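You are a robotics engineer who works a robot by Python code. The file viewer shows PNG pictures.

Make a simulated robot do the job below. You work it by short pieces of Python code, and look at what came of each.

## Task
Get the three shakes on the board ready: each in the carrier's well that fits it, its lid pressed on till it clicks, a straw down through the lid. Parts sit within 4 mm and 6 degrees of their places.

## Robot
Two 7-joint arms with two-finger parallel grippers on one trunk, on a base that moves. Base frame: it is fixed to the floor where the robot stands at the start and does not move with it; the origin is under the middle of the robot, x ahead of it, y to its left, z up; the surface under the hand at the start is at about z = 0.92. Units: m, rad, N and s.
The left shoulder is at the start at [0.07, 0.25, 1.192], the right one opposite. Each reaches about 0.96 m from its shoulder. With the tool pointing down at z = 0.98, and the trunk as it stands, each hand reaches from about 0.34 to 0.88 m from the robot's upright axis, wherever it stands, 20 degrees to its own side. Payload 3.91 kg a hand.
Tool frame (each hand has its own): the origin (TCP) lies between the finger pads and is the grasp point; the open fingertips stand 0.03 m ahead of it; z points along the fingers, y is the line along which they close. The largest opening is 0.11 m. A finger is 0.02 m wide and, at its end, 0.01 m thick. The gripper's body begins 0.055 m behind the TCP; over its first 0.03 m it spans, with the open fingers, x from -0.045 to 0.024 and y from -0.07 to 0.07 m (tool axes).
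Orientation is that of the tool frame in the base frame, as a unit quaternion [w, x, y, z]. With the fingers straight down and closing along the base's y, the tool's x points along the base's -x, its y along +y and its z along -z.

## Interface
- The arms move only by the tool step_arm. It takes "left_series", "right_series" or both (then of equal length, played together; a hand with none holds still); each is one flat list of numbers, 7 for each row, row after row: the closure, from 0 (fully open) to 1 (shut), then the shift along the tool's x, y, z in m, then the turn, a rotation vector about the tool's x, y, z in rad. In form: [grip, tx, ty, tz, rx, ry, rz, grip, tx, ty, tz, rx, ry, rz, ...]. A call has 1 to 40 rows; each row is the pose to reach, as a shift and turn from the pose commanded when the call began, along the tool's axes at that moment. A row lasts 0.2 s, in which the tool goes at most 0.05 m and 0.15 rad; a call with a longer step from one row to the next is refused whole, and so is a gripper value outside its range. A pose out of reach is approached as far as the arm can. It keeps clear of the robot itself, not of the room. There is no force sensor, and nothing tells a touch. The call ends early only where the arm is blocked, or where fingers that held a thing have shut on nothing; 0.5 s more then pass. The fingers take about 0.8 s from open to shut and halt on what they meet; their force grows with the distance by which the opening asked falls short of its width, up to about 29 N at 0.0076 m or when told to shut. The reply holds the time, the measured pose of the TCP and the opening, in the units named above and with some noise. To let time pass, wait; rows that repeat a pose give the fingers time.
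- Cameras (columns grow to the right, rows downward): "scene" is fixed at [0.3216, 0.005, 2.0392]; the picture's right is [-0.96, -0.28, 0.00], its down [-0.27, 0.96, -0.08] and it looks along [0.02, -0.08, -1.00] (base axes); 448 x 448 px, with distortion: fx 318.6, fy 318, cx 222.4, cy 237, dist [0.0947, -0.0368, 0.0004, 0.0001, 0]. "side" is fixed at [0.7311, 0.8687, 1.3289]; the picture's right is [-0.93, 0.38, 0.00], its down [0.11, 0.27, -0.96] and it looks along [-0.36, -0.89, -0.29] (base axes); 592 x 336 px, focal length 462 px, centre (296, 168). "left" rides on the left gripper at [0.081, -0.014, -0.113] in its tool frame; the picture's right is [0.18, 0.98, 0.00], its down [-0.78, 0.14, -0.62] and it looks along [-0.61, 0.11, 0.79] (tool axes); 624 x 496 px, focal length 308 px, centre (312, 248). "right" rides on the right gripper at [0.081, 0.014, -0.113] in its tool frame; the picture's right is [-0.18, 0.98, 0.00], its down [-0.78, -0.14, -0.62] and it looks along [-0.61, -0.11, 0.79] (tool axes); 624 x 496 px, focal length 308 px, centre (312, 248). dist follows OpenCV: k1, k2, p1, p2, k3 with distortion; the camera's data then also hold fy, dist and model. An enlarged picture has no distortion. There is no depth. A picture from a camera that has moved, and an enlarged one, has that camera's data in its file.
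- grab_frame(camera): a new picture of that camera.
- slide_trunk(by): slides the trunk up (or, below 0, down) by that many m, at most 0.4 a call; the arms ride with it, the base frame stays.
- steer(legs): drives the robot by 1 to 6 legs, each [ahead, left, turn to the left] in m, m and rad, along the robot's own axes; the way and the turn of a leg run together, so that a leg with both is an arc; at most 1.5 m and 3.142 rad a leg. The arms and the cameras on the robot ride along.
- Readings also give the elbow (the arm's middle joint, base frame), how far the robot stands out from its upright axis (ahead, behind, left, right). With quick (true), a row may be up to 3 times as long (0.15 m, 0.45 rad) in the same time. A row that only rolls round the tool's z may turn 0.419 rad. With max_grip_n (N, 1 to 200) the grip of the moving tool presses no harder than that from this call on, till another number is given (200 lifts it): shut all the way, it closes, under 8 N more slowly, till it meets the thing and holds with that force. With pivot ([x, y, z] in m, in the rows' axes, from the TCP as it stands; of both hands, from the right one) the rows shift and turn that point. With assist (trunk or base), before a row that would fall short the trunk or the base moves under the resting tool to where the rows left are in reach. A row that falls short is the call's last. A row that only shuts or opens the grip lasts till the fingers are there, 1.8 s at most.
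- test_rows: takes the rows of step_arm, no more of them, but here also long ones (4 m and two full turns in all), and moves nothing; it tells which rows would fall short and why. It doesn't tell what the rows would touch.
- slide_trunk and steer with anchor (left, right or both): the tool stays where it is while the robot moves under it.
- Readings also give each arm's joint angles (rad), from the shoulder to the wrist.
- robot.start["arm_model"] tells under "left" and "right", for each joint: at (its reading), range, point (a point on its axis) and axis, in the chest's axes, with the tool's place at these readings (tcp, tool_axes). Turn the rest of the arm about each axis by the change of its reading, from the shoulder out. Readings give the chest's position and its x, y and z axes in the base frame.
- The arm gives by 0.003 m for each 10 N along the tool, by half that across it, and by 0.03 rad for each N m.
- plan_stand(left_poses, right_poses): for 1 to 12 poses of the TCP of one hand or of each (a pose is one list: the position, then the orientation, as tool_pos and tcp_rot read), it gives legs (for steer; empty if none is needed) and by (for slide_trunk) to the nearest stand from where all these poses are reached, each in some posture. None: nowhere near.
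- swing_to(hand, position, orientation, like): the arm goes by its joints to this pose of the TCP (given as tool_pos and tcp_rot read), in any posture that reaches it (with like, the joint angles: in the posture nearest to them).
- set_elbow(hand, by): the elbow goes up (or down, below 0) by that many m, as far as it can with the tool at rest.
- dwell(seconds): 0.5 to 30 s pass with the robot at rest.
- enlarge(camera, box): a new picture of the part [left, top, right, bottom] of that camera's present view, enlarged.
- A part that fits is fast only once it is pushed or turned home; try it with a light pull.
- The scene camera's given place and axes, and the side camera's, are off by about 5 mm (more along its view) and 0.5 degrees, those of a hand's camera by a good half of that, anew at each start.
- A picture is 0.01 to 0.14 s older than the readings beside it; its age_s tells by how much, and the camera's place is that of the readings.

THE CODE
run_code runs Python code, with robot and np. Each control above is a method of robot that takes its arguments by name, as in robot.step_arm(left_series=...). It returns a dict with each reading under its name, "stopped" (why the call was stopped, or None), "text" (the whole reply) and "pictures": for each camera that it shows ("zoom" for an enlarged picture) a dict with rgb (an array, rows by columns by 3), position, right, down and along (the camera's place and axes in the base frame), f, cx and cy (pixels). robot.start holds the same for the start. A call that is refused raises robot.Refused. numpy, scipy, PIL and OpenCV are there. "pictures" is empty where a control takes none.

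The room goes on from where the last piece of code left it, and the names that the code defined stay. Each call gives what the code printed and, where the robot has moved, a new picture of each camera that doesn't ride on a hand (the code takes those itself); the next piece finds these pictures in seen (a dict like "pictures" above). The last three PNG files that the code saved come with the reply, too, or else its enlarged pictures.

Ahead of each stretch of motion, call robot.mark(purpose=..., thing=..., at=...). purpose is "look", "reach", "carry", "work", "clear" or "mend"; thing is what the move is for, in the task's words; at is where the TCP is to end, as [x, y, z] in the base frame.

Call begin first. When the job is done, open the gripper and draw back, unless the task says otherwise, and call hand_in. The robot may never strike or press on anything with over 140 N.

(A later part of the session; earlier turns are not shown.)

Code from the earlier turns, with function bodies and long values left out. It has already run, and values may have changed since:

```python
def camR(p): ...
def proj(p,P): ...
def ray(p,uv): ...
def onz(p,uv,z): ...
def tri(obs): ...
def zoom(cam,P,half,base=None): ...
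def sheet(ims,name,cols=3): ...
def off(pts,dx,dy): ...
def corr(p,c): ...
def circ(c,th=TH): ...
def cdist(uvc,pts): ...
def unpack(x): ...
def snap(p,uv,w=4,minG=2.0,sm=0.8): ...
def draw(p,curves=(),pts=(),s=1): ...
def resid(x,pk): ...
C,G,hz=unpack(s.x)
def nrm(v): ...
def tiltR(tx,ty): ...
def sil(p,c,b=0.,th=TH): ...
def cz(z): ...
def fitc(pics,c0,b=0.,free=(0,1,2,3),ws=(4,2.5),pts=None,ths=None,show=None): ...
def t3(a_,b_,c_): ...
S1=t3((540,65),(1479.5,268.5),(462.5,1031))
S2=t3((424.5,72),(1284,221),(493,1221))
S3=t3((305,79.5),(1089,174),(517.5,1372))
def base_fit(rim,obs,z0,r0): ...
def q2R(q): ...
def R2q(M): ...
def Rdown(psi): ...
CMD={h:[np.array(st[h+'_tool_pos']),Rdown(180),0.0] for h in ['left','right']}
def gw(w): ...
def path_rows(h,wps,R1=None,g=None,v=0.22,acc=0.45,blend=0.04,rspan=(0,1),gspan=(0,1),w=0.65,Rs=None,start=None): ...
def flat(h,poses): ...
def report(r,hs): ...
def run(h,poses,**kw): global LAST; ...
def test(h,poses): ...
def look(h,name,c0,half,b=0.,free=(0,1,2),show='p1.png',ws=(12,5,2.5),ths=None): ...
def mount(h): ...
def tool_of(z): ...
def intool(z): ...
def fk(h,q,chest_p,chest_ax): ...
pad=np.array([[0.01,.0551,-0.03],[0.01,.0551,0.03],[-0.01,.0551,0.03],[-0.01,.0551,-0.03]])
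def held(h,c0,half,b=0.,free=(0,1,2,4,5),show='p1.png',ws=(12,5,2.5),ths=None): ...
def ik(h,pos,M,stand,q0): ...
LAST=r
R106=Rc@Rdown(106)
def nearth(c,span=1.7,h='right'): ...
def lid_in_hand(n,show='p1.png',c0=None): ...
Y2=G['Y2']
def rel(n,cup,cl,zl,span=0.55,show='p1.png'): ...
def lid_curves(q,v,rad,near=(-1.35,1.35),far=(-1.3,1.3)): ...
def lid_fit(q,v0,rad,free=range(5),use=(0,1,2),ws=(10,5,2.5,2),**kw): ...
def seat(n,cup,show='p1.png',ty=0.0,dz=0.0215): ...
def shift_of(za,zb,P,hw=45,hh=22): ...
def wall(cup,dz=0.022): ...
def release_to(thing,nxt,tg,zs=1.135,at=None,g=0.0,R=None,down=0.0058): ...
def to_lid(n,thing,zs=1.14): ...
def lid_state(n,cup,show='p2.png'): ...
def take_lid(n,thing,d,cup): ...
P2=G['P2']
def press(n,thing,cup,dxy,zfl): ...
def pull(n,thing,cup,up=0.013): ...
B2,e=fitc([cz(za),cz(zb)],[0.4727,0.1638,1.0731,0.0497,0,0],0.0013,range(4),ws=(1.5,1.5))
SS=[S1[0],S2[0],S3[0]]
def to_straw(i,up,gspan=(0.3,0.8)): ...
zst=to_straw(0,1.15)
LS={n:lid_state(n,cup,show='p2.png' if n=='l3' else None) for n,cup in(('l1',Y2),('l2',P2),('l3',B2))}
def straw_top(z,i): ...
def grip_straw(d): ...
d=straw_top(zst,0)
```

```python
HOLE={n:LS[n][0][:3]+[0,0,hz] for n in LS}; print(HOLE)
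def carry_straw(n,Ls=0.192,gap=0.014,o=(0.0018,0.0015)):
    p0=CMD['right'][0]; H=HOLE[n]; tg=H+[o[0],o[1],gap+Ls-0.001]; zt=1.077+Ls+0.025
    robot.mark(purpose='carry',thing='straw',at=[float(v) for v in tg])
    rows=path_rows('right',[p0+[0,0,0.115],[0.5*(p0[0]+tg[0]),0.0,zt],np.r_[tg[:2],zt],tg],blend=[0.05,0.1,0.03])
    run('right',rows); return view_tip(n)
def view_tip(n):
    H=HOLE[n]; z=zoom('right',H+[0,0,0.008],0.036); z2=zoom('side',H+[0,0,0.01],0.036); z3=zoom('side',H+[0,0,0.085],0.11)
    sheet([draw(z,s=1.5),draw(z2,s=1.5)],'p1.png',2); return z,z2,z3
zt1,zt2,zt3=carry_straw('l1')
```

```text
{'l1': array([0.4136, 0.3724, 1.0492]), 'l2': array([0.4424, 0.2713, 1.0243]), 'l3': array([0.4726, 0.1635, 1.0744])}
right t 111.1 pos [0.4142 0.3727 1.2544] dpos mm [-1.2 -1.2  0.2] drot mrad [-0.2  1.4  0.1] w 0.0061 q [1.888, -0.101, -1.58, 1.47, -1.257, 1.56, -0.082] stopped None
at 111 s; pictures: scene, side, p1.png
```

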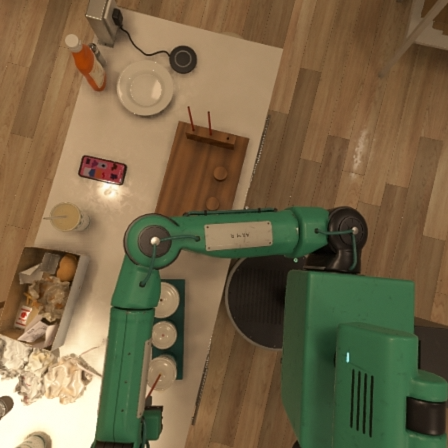

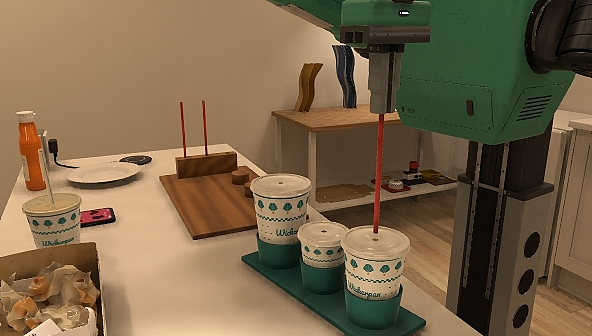

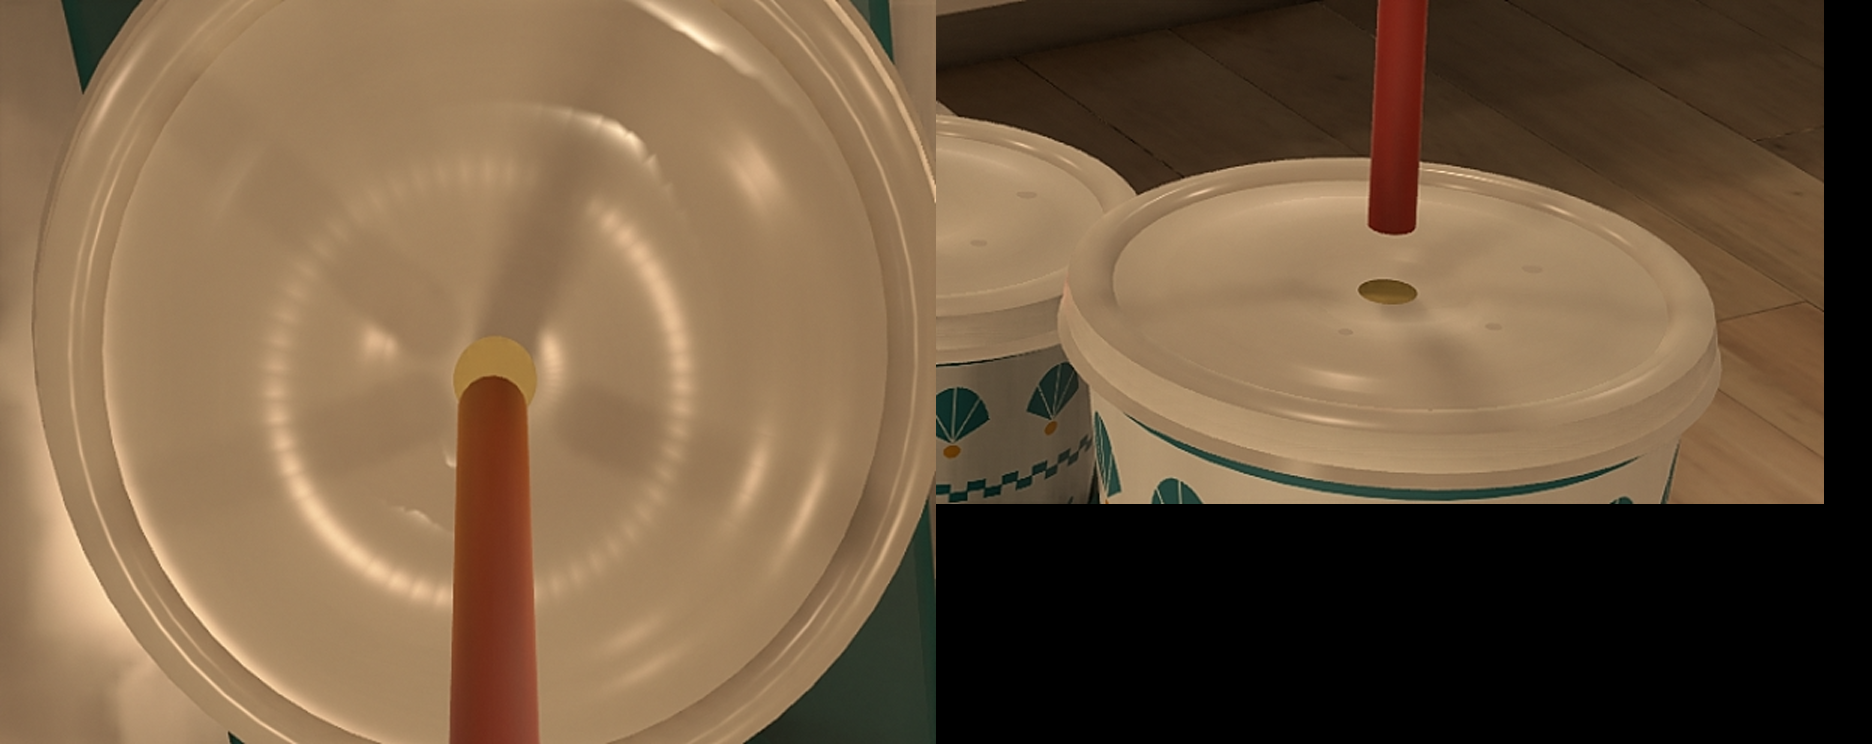

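```python
def tip_offset(n,zs3,h1,t1,h2,t2):
    H=HOLE[n]; qs=[];ths=[];ims=[]
    for z,hh,full in((zs3[0],h1,False),(zs3[1],np.array(h2)-[936,0],True)):
        q=cz(z); d=q['position']-H; a0=np.arctan2(d[1],d[0]); h0=onz(q,np.array(hh)/1.5,H[2])[0]
        c,e=fitc([q],np.r_[h0,0.00415],0,(0,1),ws=(3,2),ths=[None if full else a0+np.linspace(-1.8,1.8,50)])
        q['position']=q['position']+H-c[:3]; qs.append(q); ths.append(a0+np.linspace(-1.5,1.5,40))
    T,e=tri([(qs[0],np.array(t1)/1.5),(qs[1],(np.array(t2)-[936,0])/1.5)])
    c,e2=fitc(qs,np.r_[T,0.00325],0,(0,1,2,3),ws=(4,2),ths=ths)
    p,M=tool_of(zs3[0]); tt=M.T@(c[:3]-(qs[0]['position']-cz(zs3[0])['position'])-p)
    print('tip-hole mm',np.round((T-H)*1e3,2),e,'fit',np.round((c[:3]-H)*1e3,2),'r',c[3],e2,'tip in tool',np.round(tt*1e3,1),'lean mm',np.round(M@(tt-[0.0003,0.0005,0])*1e3,1)); return c[:3]-H
o=tip_offset('l1',(zt1,zt2),(495,378),(492.5,410),(1388,292),(1392,225))
```

```text
tip-hole mm [-0.27 -0.09 10.3 ] [0.0, 0.0] fit [-0.29 -0.24 10.23] r 0.0033331209175263493 0.02 tip in tool [  0.2   0.3 195.9] lean mm [   0.3   -0.2 -195.9]
at 111 s; pictures: none, as the robot has not moved
```

```python
def enter(n,o,depth=0.012):
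    p0=CMD['right'][0]; tg=p0-o-[0,0,depth]
    robot.mark(purpose='work',thing='straw',at=[float(v) for v in tg])
    run('right',path_rows('right',[tg+[0,0,depth+0.55*o[2]],tg],v=0.025,acc=0.06,blend=0.002)); return view_tip(n)
zz=enter('l1',o)
```

```text
right t 112.9 pos [0.4149 0.3724 1.2305] dpos mm [-0.8 -1.8 -1.4] drot mrad [-0.2  1.4  0.1] w 0.0061 q [1.861, -0.099, -1.606, 1.489, -1.283, 1.532, -0.073] stopped None
at 113 s; pictures: scene, side, p1.png
```

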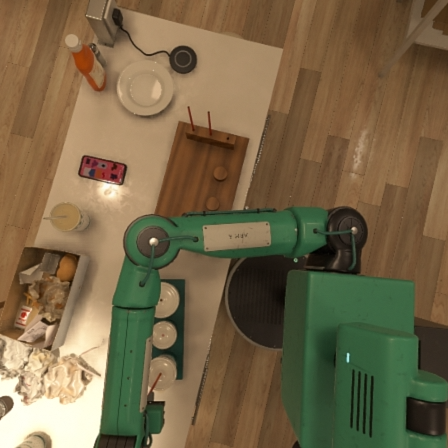

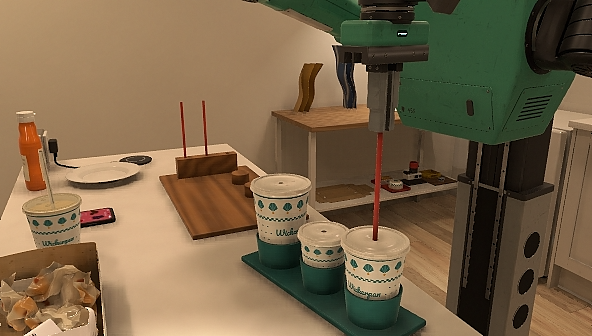

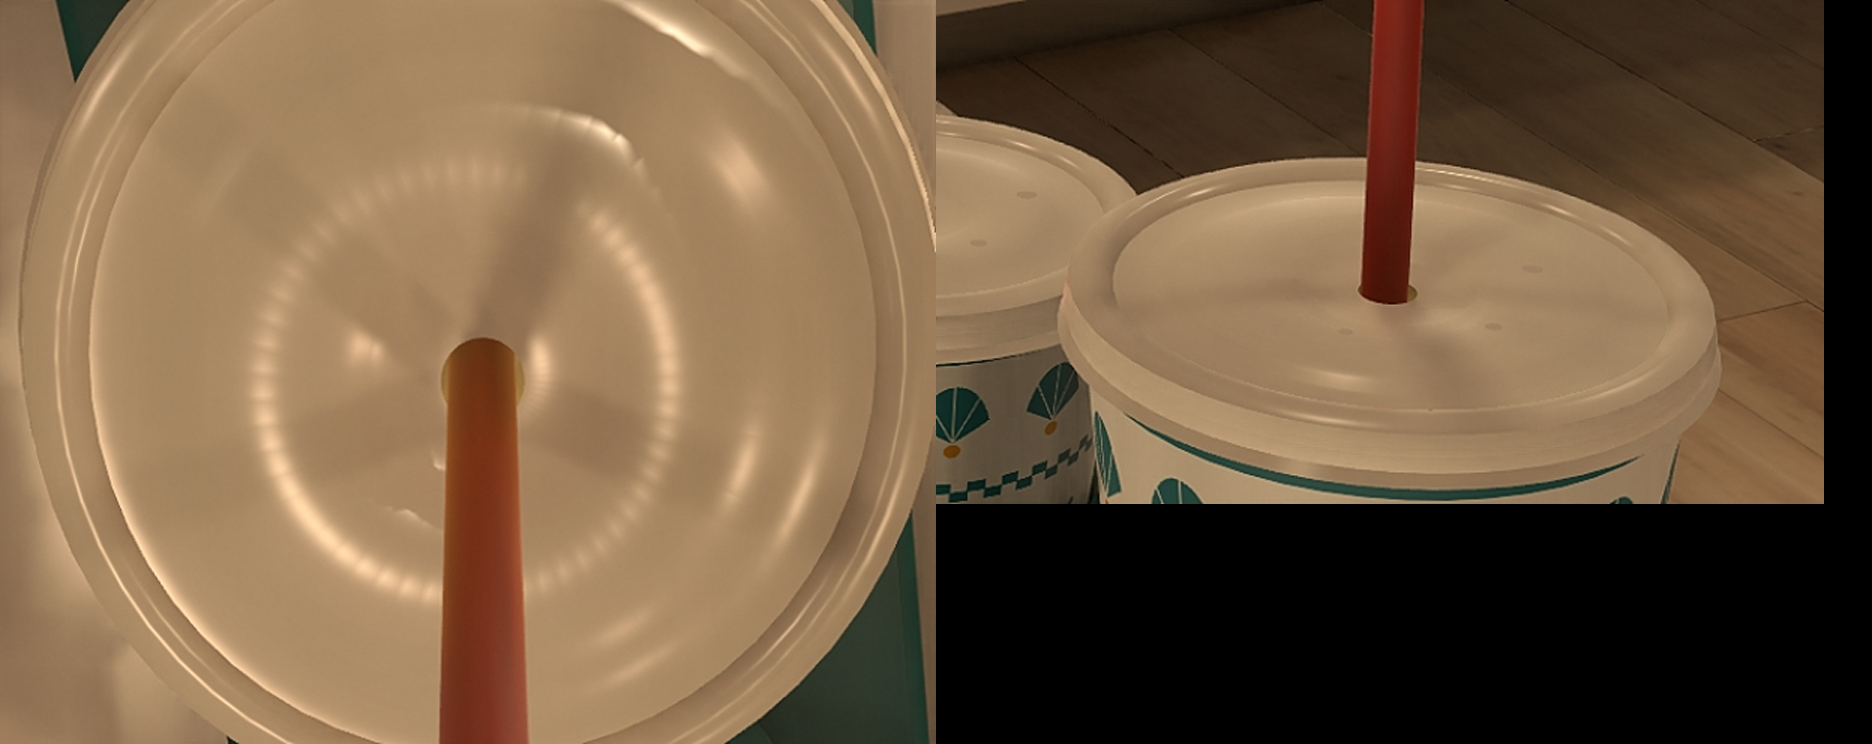

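```python
def top_in_hand():
    p,M,_=CMD['right']; z=zoom('right',p+M@[0,0,-0.005],0.025); im=z['rgb'].astype(int); q=intool(z)
    red=(im[...,0]>1.9*im[...,1]+4)&(im[...,0]>1.9*im[...,2]+4); u=proj(q,[0,0.0005,-0.015])[0]
    col=red[:,int(u[0])-12:int(u[0])+12].mean(1)>0.3; vb=np.nonzero(col)[0].max()+1
    d=ray(q,[u[0],vb])[0]; o_=q['position']; X=o_+d*(-0.003-o_[0])/d[0]; return round(X[2]*1e3,2),z
def lid_dist(n):
    c0=np.r_[HOLE[n]-[0,0,hz],0,0]; z=zoom('right',c0[:3],0.06); v,e,cv_=lid_fit(cz(z),c0,G[n][3],free=(0,1,2),use=(0,1),ws=(10,5,2.5,2)); p,M=tool_of(z); return np.round(M.T@(v[:3]-p)*1e3,2),e
def push(n,dz,dxy=(0,0)):
    t0,_=top_in_hand(); l0=lid_dist(n); p0=CMD['right'][0]; tg=p0+[dxy[0],dxy[1],-dz]
    robot.mark(purpose='work',thing='straw',at=[float(v) for v in tg])
    run('right',path_rows('right',[tg],v=0.07,acc=0.1))
    t1,z=top_in_hand(); l1_=lid_dist(n); print('top in hand',t0,t1,'lid in tool',l0,l1_,'tool-cmd',np.round((tool_of(z)[0]-tg)*1e3,1))
    z2=zoom('side',np.r_[HOLE[n][:2],1.09],0.075); sheet([draw(z),draw(z2,s=1.5)],'p1.png',2)
push('l1',0.103,(-0.0002,0.0002))
```

```text
right t 115.6 pos [0.4146 0.3729 1.1322] dpos mm [-0.9 -1.5  3.3] drot mrad [-0.2  1.4  0.1] w 0.0061 q [1.738, -0.115, -1.735, 1.52, -1.398, 1.398, -0.044] stopped None
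top in hand -14.41 -14.28 lid in tool (array([  1.04,   0.55, 189.32]), 0.02) (array([ 0.61,  0.96, 89.8 ]), 0.23) tool-cmd [-2.2 -1.5  3.9]
at 116 s; pictures: scene, side, p1.png
```

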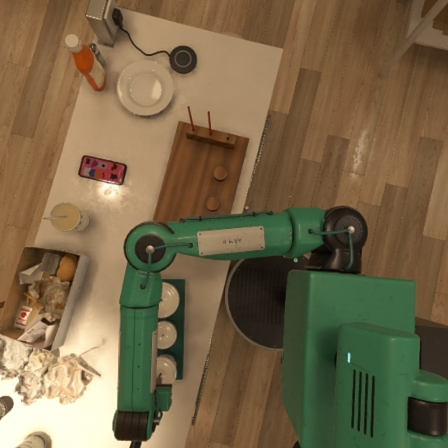

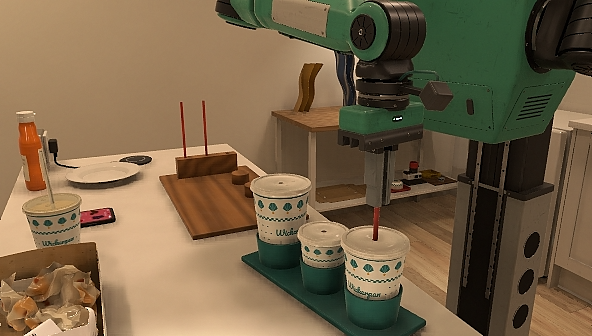

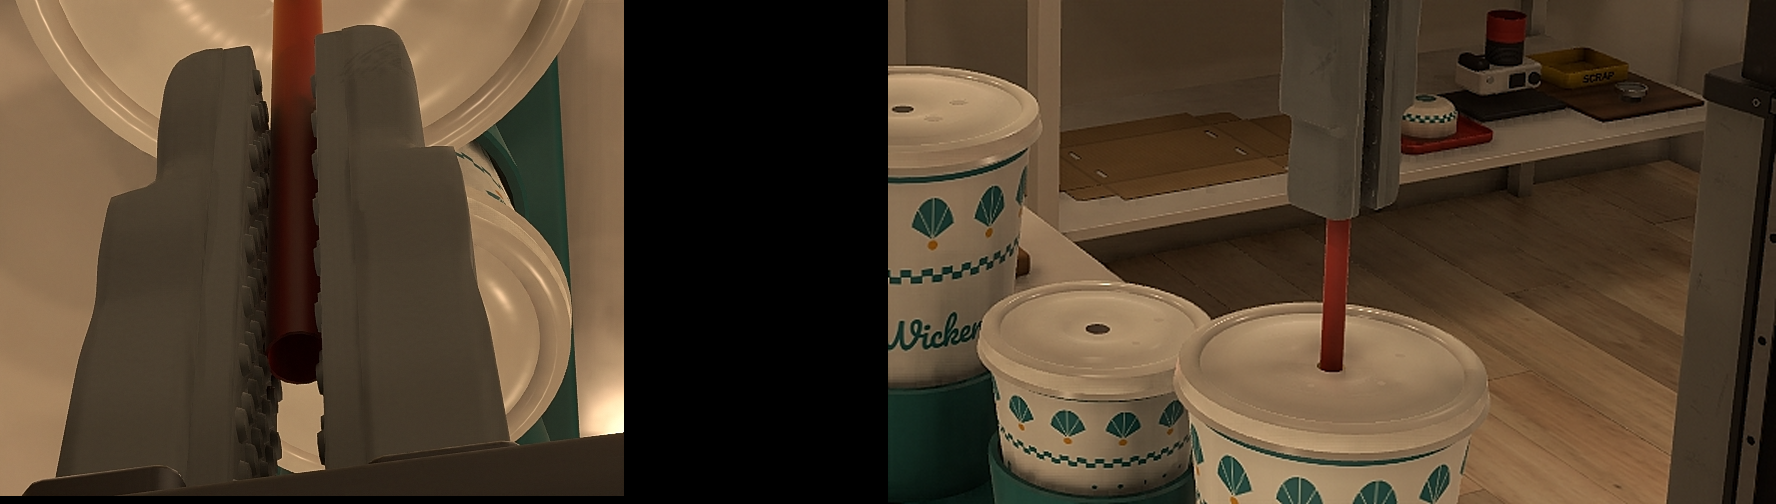

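```python
def let_go(up=0.003):
    p0=CMD['right'][0]+[0,0,up]
    robot.mark(purpose='clear',thing='straw',at=[float(p0[0]),float(p0[1]),1.21])
    run('right',[(p0,R106,gw(0.012)),(p0,R106,gw(0.032))])
def straw_state(name='p2.png'):
    z=zoom('side',[0.44,0.27,1.05],0.14); z2=zoom('scene',[0.44,0.27,1.06],0.19); sheet([draw(z,s=1.5),draw(z2,s=1.5)],name,2); return z,z2
let_go()
zst=to_straw(1,1.215)
d=straw_top(zst,1)
zz=straw_state()
```

```text
right t 116.4 pos [0.4146 0.3731 1.1322] dpos mm [-0.9 -1.3  0.3] drot mrad [-0.2  1.4  0.1] w 0.0322 q [1.738, -0.115, -1.735, 1.522, -1.396, 1.4, -0.044] stopped None
right t 122.3 pos [ 0.4908 -0.3971  1.1903] dpos mm [ 0.  -0.3  0. ] drot mrad [-0.2  1.4  0.1] w 0.0322 q [1.885, 1.723, -1.677, 1.946, -1.543, 1.775, -1.422] stopped None
top px [483.9375 425.013 ] 1272 in tool mm [-0.2771 -0.3874 49.5   ]
at 122 s; pictures: scene, side, p1.png, p2.png
```

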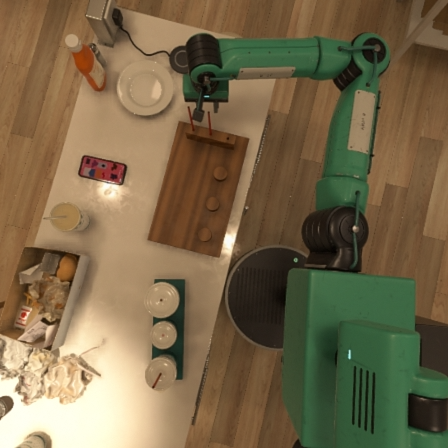

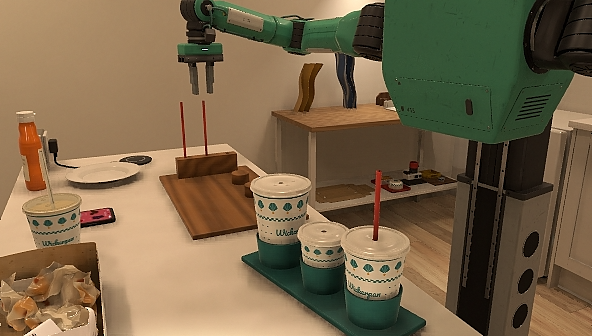

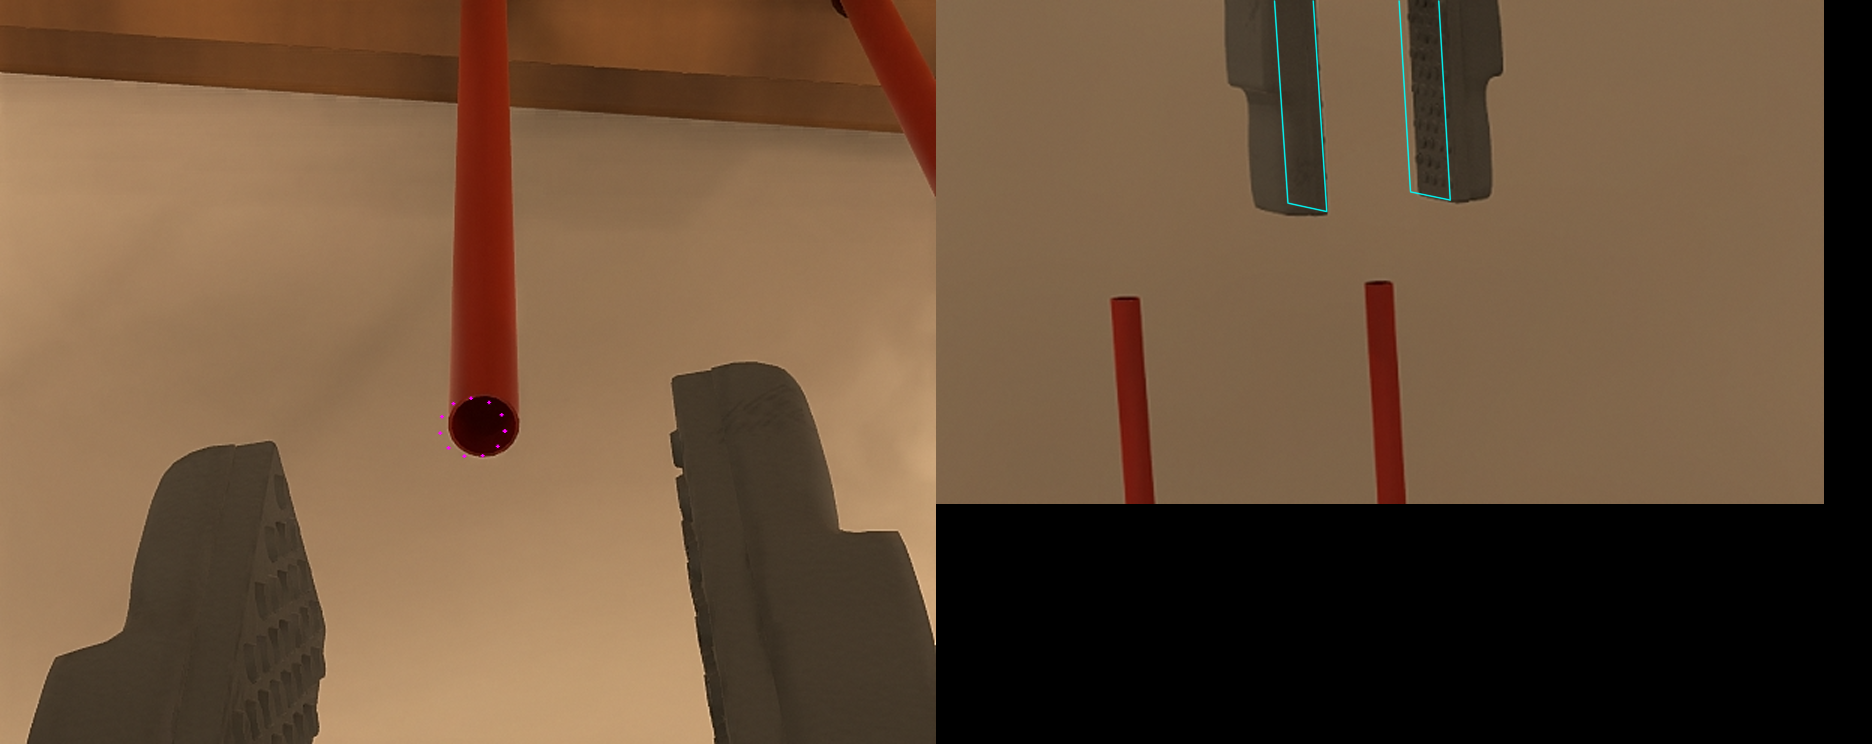

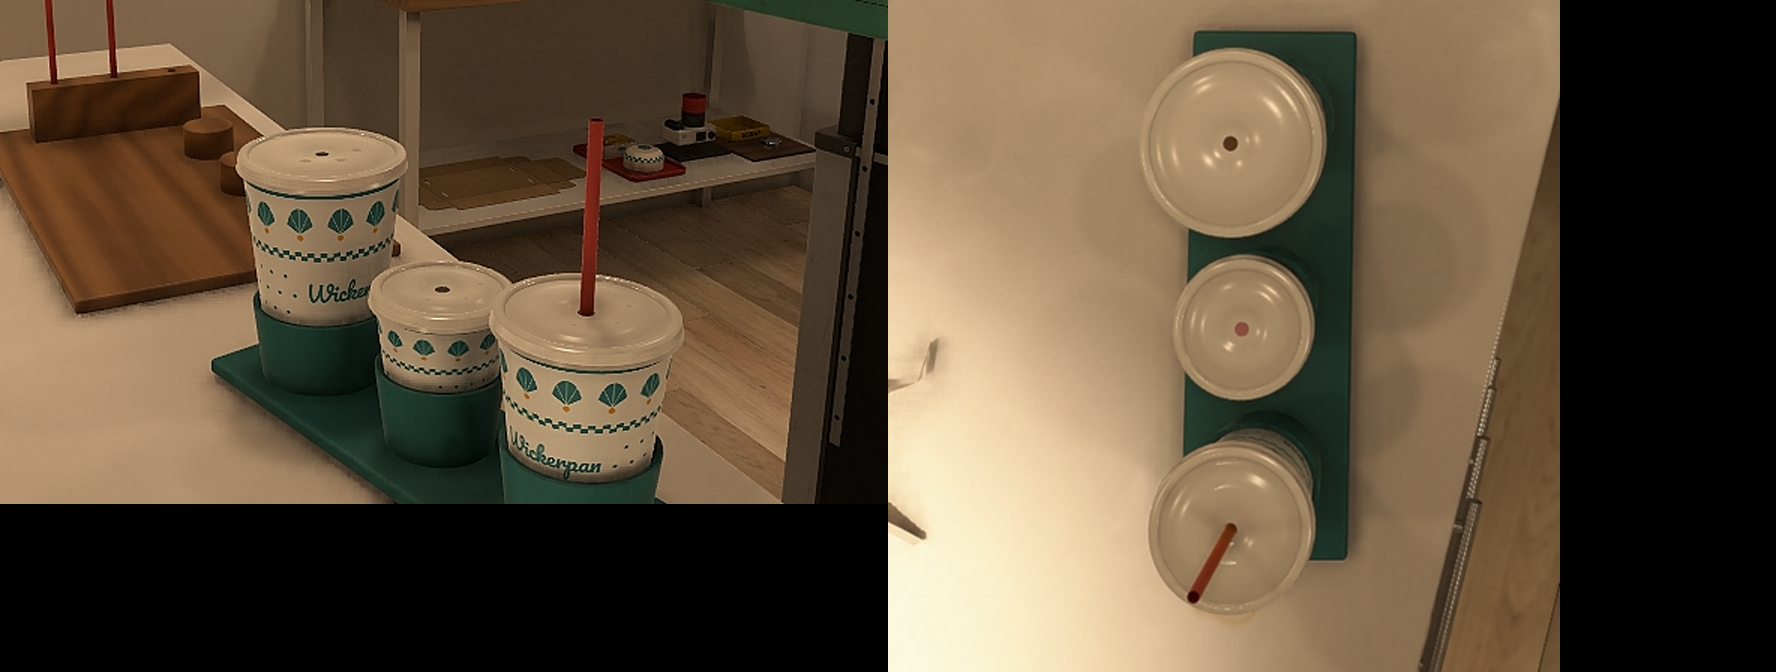

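```python
print('straw 1 top',tri([(cz(zz[0]),np.array([596.5,121])/1.5),(cz(zz[1]),np.array([1193-888,597])/1.5)]))
grip_straw(d)
if 0.005<LAST['right_gripper_width']<0.0075: zt1,zt2,zt3=carry_straw('l2',Ls=0.1955,gap=0.011,o=(0.002,0.0015))
```

```text
straw 1 top (array([0.413 , 0.3728, 1.1465]), [0.0001, 0.0001])
right t 125.2 pos [ 0.4895 -0.3989  1.1252] dpos mm [-0.6 -1.3 -0.6] drot mrad [3.8 3.4 0.1] w 0.0056 q [1.778, 1.744, -1.758, 1.955, -1.595, 1.599, -1.435] stopped None
right t 131.1 pos [0.4425 0.2725 1.2303] dpos mm [-1.9 -0.3  0.5] drot mrad [2.6 1.8 0.1] w 0.0057 q [1.902, 0.157, -1.66, 1.731, -1.255, 1.482, -0.103] stopped None
at 131 s; pictures: scene, side, p1.png
```

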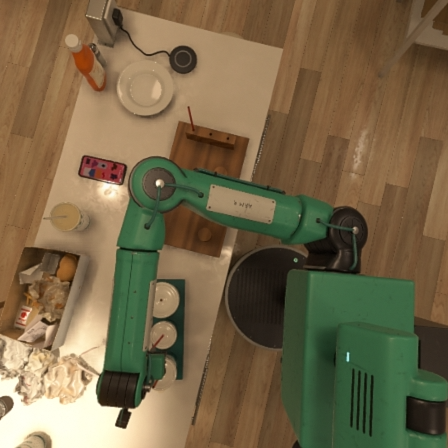

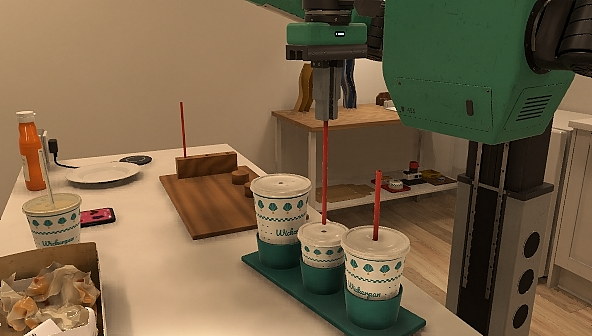

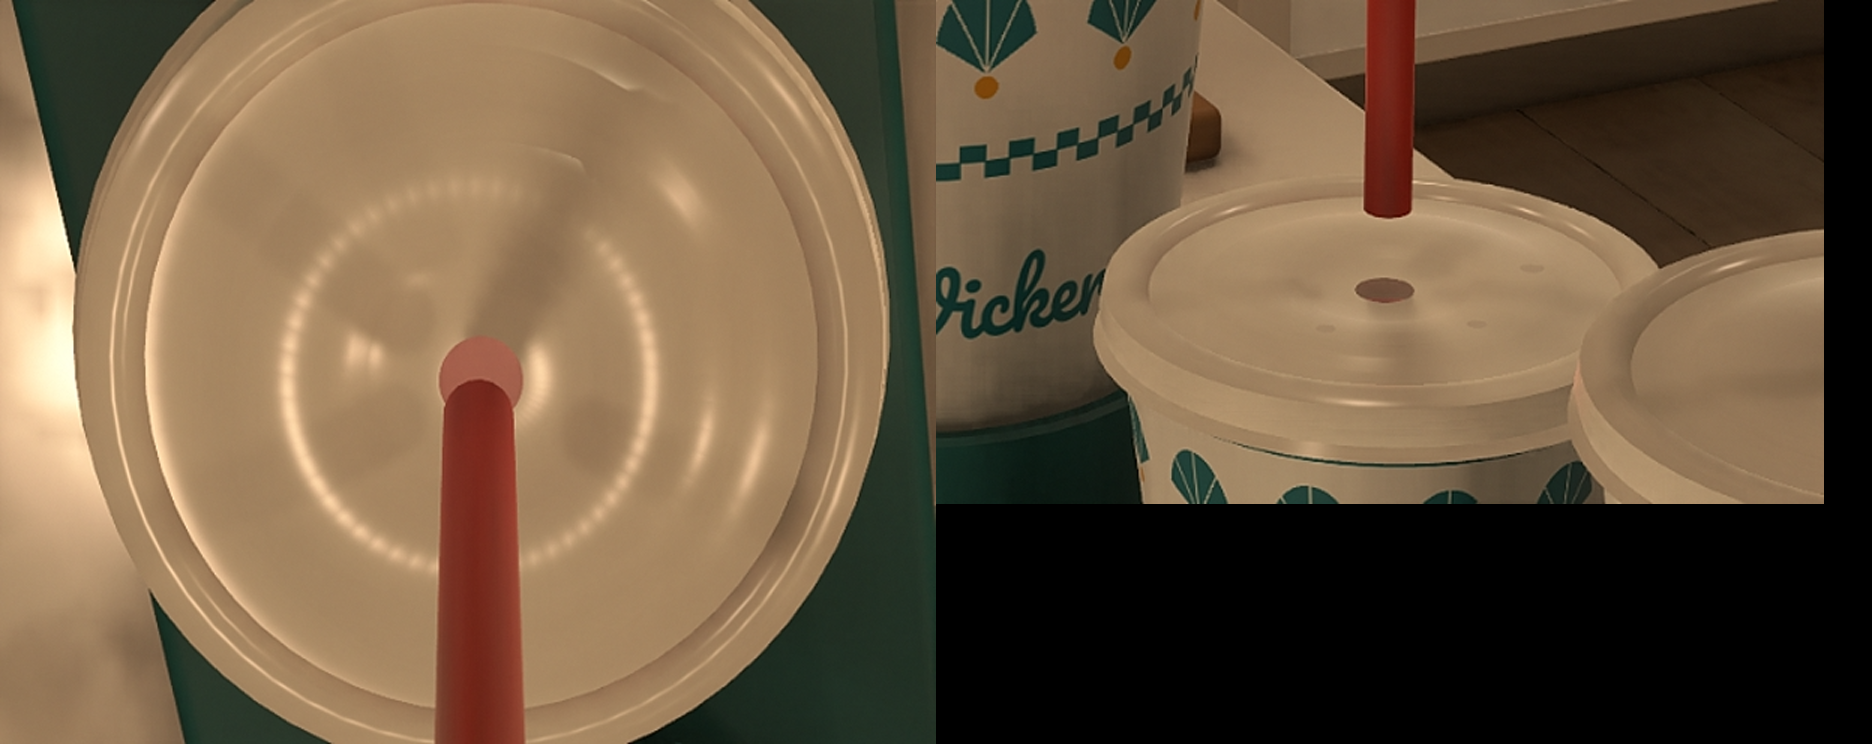

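```python
o=tip_offset('l2',(zt1,zt2),(481.5,378),(479,414),(1385,290.5),(1387.5,209))
def insert(n,o,zf=0.9352):
    t0,_=top_in_hand(); p0=CMD['right'][0]; D=HOLE[n][2]+o[2]-zf; tg=p0-[o[0],o[1],D]
    s_=np.linspace(0,D,801); vm=np.minimum(np.sqrt(0.02**2+2*0.1*np.maximum(s_-o[2]-0.004,0)),0.07)
    vm=np.minimum(vm,np.minimum(np.sqrt(2*0.06*s_),np.sqrt(2*0.07*(D-s_)))); tt=np.r_[0,np.cumsum(2*np.diff(s_)/(vm[1:]+vm[:-1]))]; k=int(np.ceil(tt[-1]/0.2))
    rows=[(p0-np.r_[o[:2]*min(1,q/(0.45*o[2])),q],R106,1.0) for q in np.interp(np.arange(1,k+1)/k*tt[-1],tt,s_)]
    robot.mark(purpose='work',thing='straw',at=[float(v) for v in tg])
    run('right',rows); t1,z=top_in_hand(); print('top in hand',t0,t1,'lid in tool',lid_dist(n),'tool-cmd',np.round((tool_of(z)[0]-tg)*1e3,1))
    z2=zoom('side',np.r_[HOLE[n][:2],1.08],0.085); sheet([draw(z),draw(z2,s=1.5)],'p1.png',2)
if np.abs(o[:2]).max()<0.0015: insert('l2',o)
```

```text
tip-hole mm [-0.22  0.17 12.44] [0.0, 0.0] fit [-0.29 -0.01 12.43] r 0.003337976333506163 0.03 tip in tool [ -0.5   0.3 195.7] lean mm [  -0.2   -0.4 -195.7]
right t 134.4 pos [0.4423 0.2725 1.1316] dpos mm [-2.4 -0.3  3.3] drot mrad [ 3.  -1.  -1.1] w 0.0057 q [1.772, 0.141, -1.773, 1.77, -1.414, 1.363, -0.058] stopped None
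top in hand -14.57 -14.69 lid in tool (array([  0.18,   0.9 , 114.23]), 0.01) tool-cmd [-2.2 -1.5  4. ]
at 134 s; pictures: scene, side, p1.png
```

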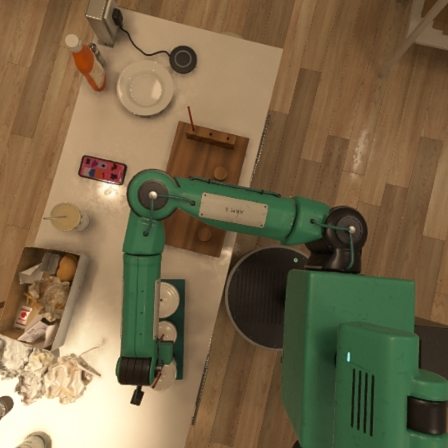

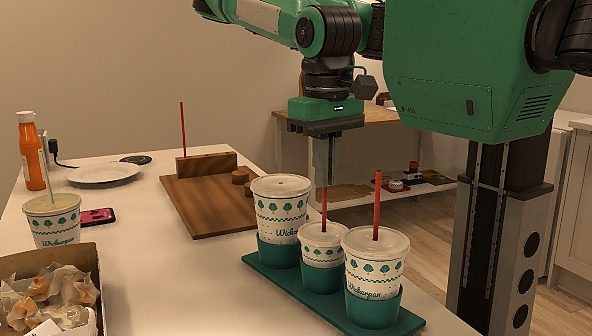

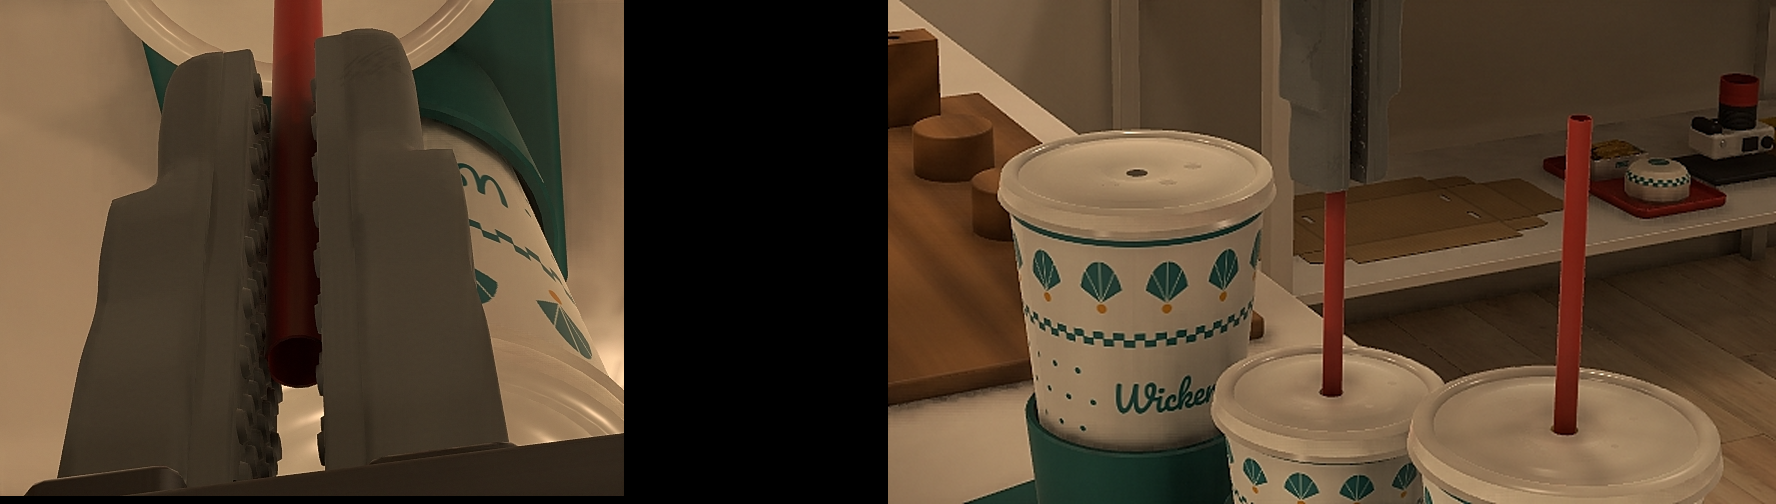

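```python
let_go()
zst=to_straw(2,1.215)
d=straw_top(zst,2)
```

```text
right t 135.2 pos [0.4426 0.2729 1.1317] dpos mm [-2.1  0.1  0.4] drot mrad [-0.2  1.4  1.7] w 0.0319 q [1.772, 0.141, -1.772, 1.768, -1.412, 1.365, -0.059] stopped None
right t 140.4 pos [ 0.5483 -0.3962  1.1892] dpos mm [-2.3 -1.9 -1.2] drot mrad [1.4 0.2 1.7] w 0.0319 q [1.859, 1.585, -1.698, 1.784, -1.541, 1.724, -1.447] stopped None
top px [459.812  431.1927] 1282 in tool mm [-0.3849  0.3002 49.5   ]
at 140 s; pictures: scene, side, p1.png
```

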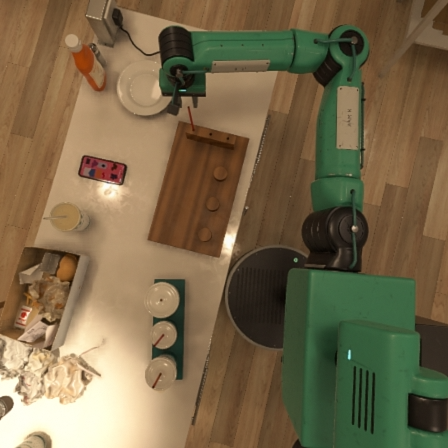

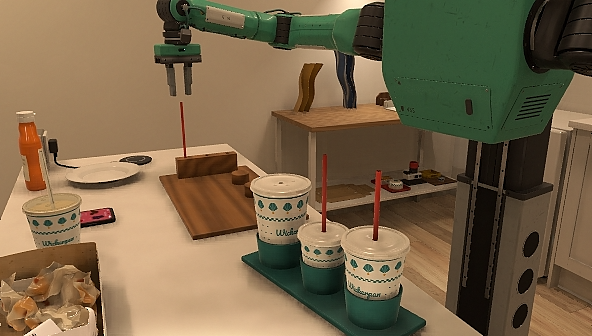

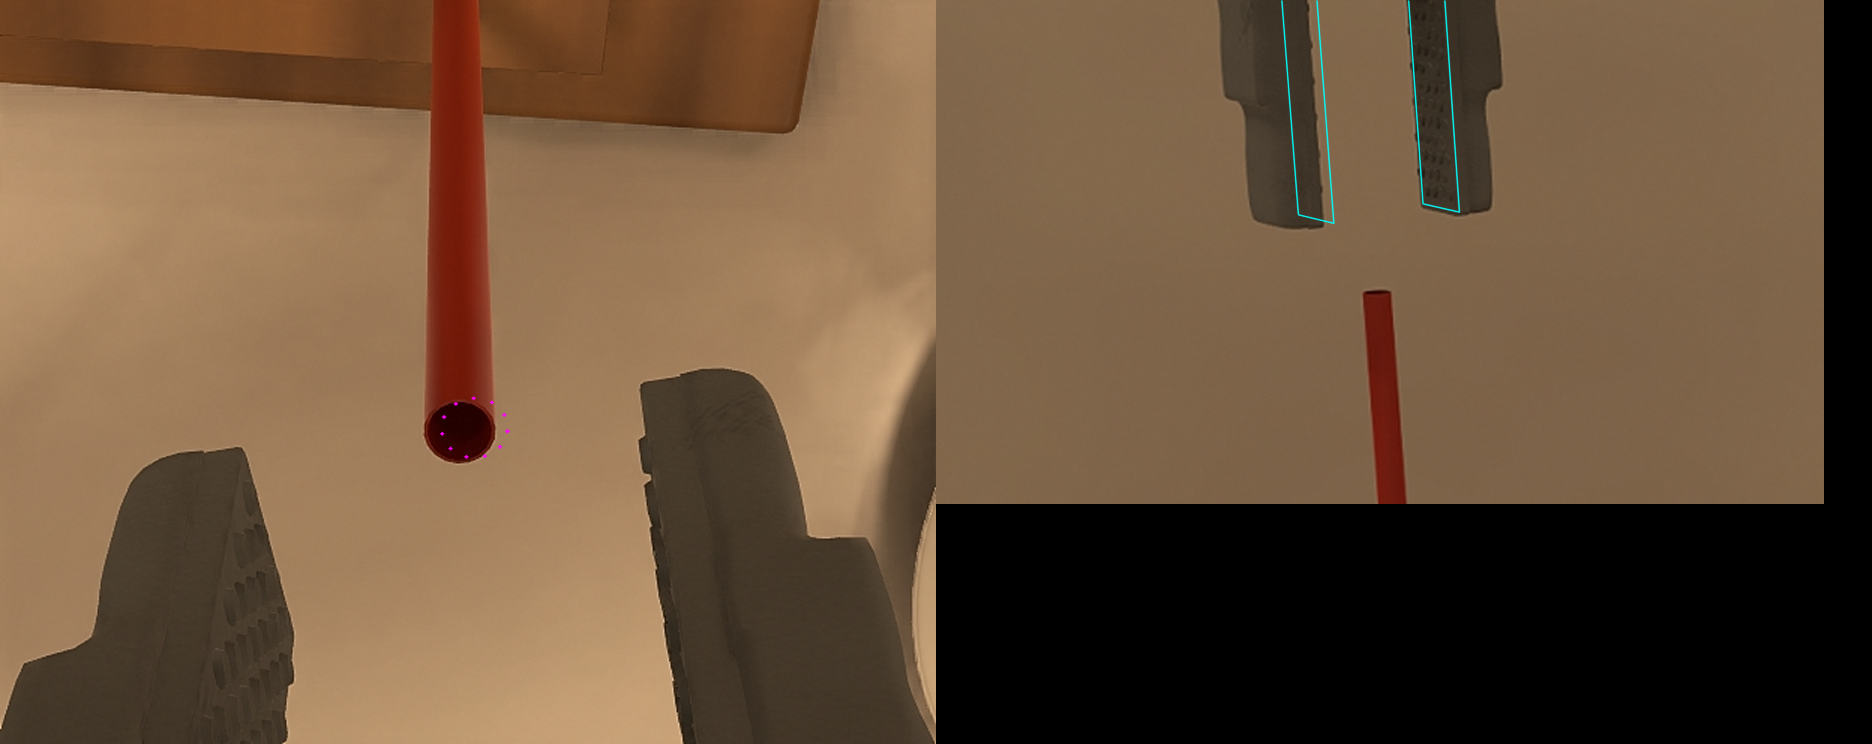

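```python
grip_straw(d)
if 0.005<LAST['right_gripper_width']<0.0075: zt1,zt2,zt3=carry_straw('l3',Ls=0.1955,gap=0.011,o=(0.0022,0.0015))
```

```text
right t 143.4 pos [ 0.5495 -0.3958  1.1256] dpos mm [-1.1 -0.8 -0.3] drot mrad [2.2 4.6 1.7] w 0.0061 q [1.749, 1.593, -1.754, 1.791, -1.574, 1.566, -1.45] stopped None
right t 148.6 pos [0.4742 0.1647 1.281 ] dpos mm [-0.6 -0.3  1.1] drot mrad [2.2 4.6 1.7] w 0.0061 q [1.913, 0.435, -1.56, 1.874, -1.23, 1.62, -0.197] stopped None
at 149 s; pictures: scene, side, p1.png
```

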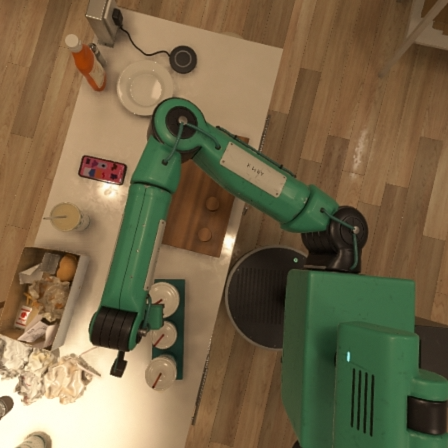

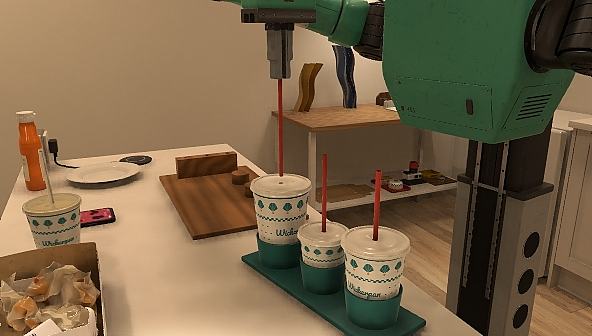

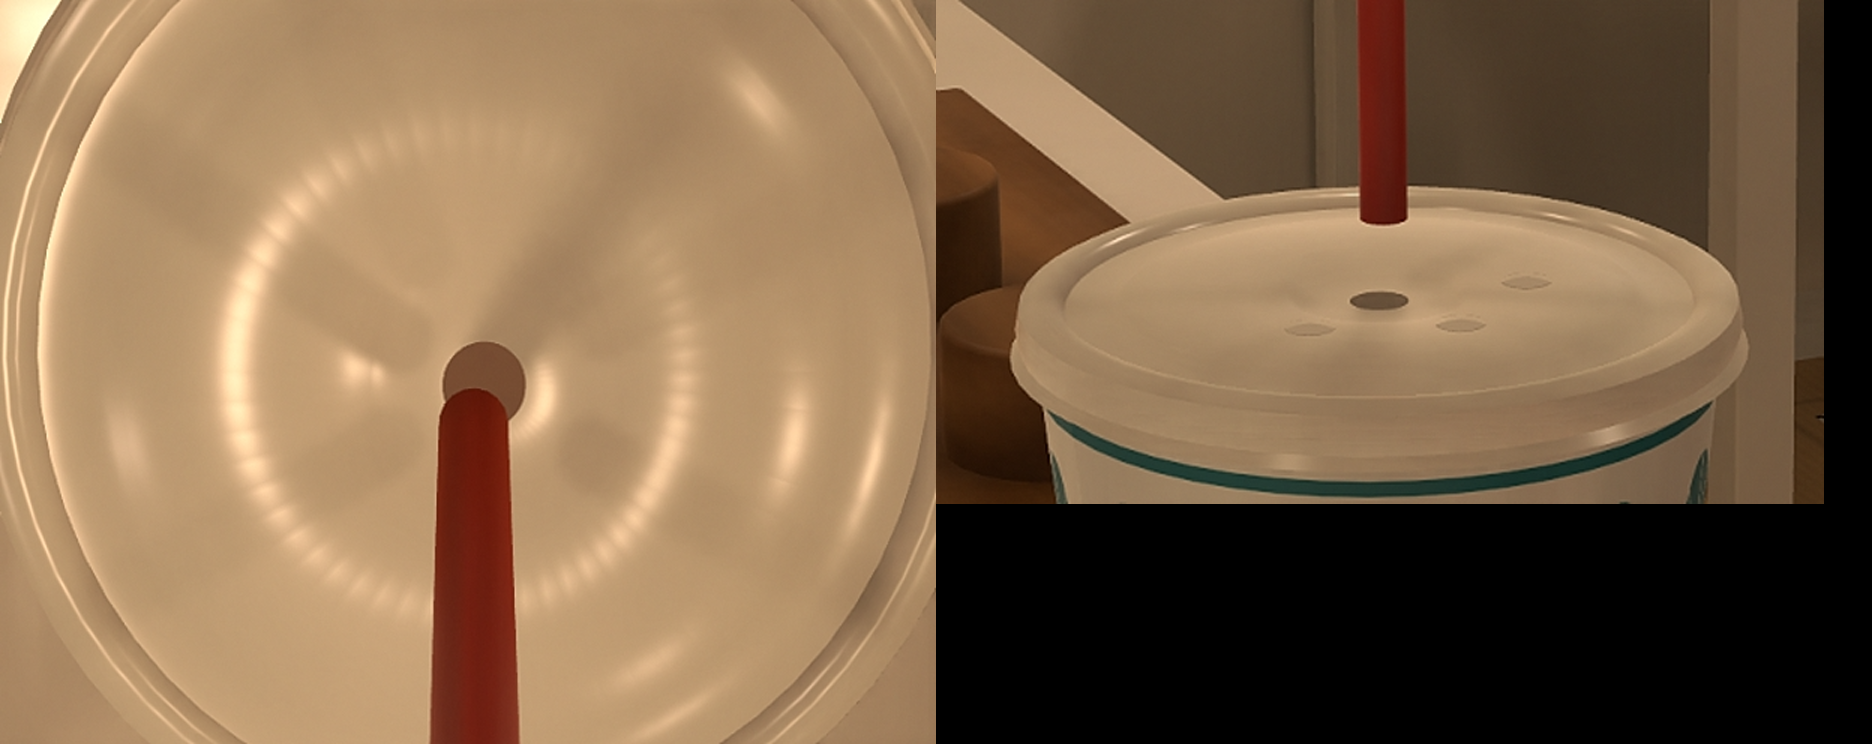

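```python
o=tip_offset('l3',(zt1,zt2),(484.5,384),(474,423),(1379.5,301),(1384,217.5))
if np.abs(o[:2]).max()<0.002: insert('l3',o,zf=0.936)
```

```text
tip-hole mm [-1.   -0.34 12.17] [0.0, 0.0] fit [-1.02 -0.51 12.06] r 0.003327266066437864 0.05 tip in tool [ -0.2   0.3 194.6] lean mm [  -0.2   -0.3 -194.6]
right t 152.6 pos [0.4739 0.1632 1.1309] dpos mm [-1.9 -2.3  1.5] drot mrad [-0.6  4.2  1.7] w 0.0061 q [1.717, 0.433, -1.726, 1.944, -1.482, 1.435, -0.154] stopped None
top in hand -14.47 -14.46 lid in tool (array([ 0.45, -0.29, 64.78]), 0.21) tool-cmd [-1.9 -1.4  3.3]
at 153 s; pictures: scene, side, p1.png
```

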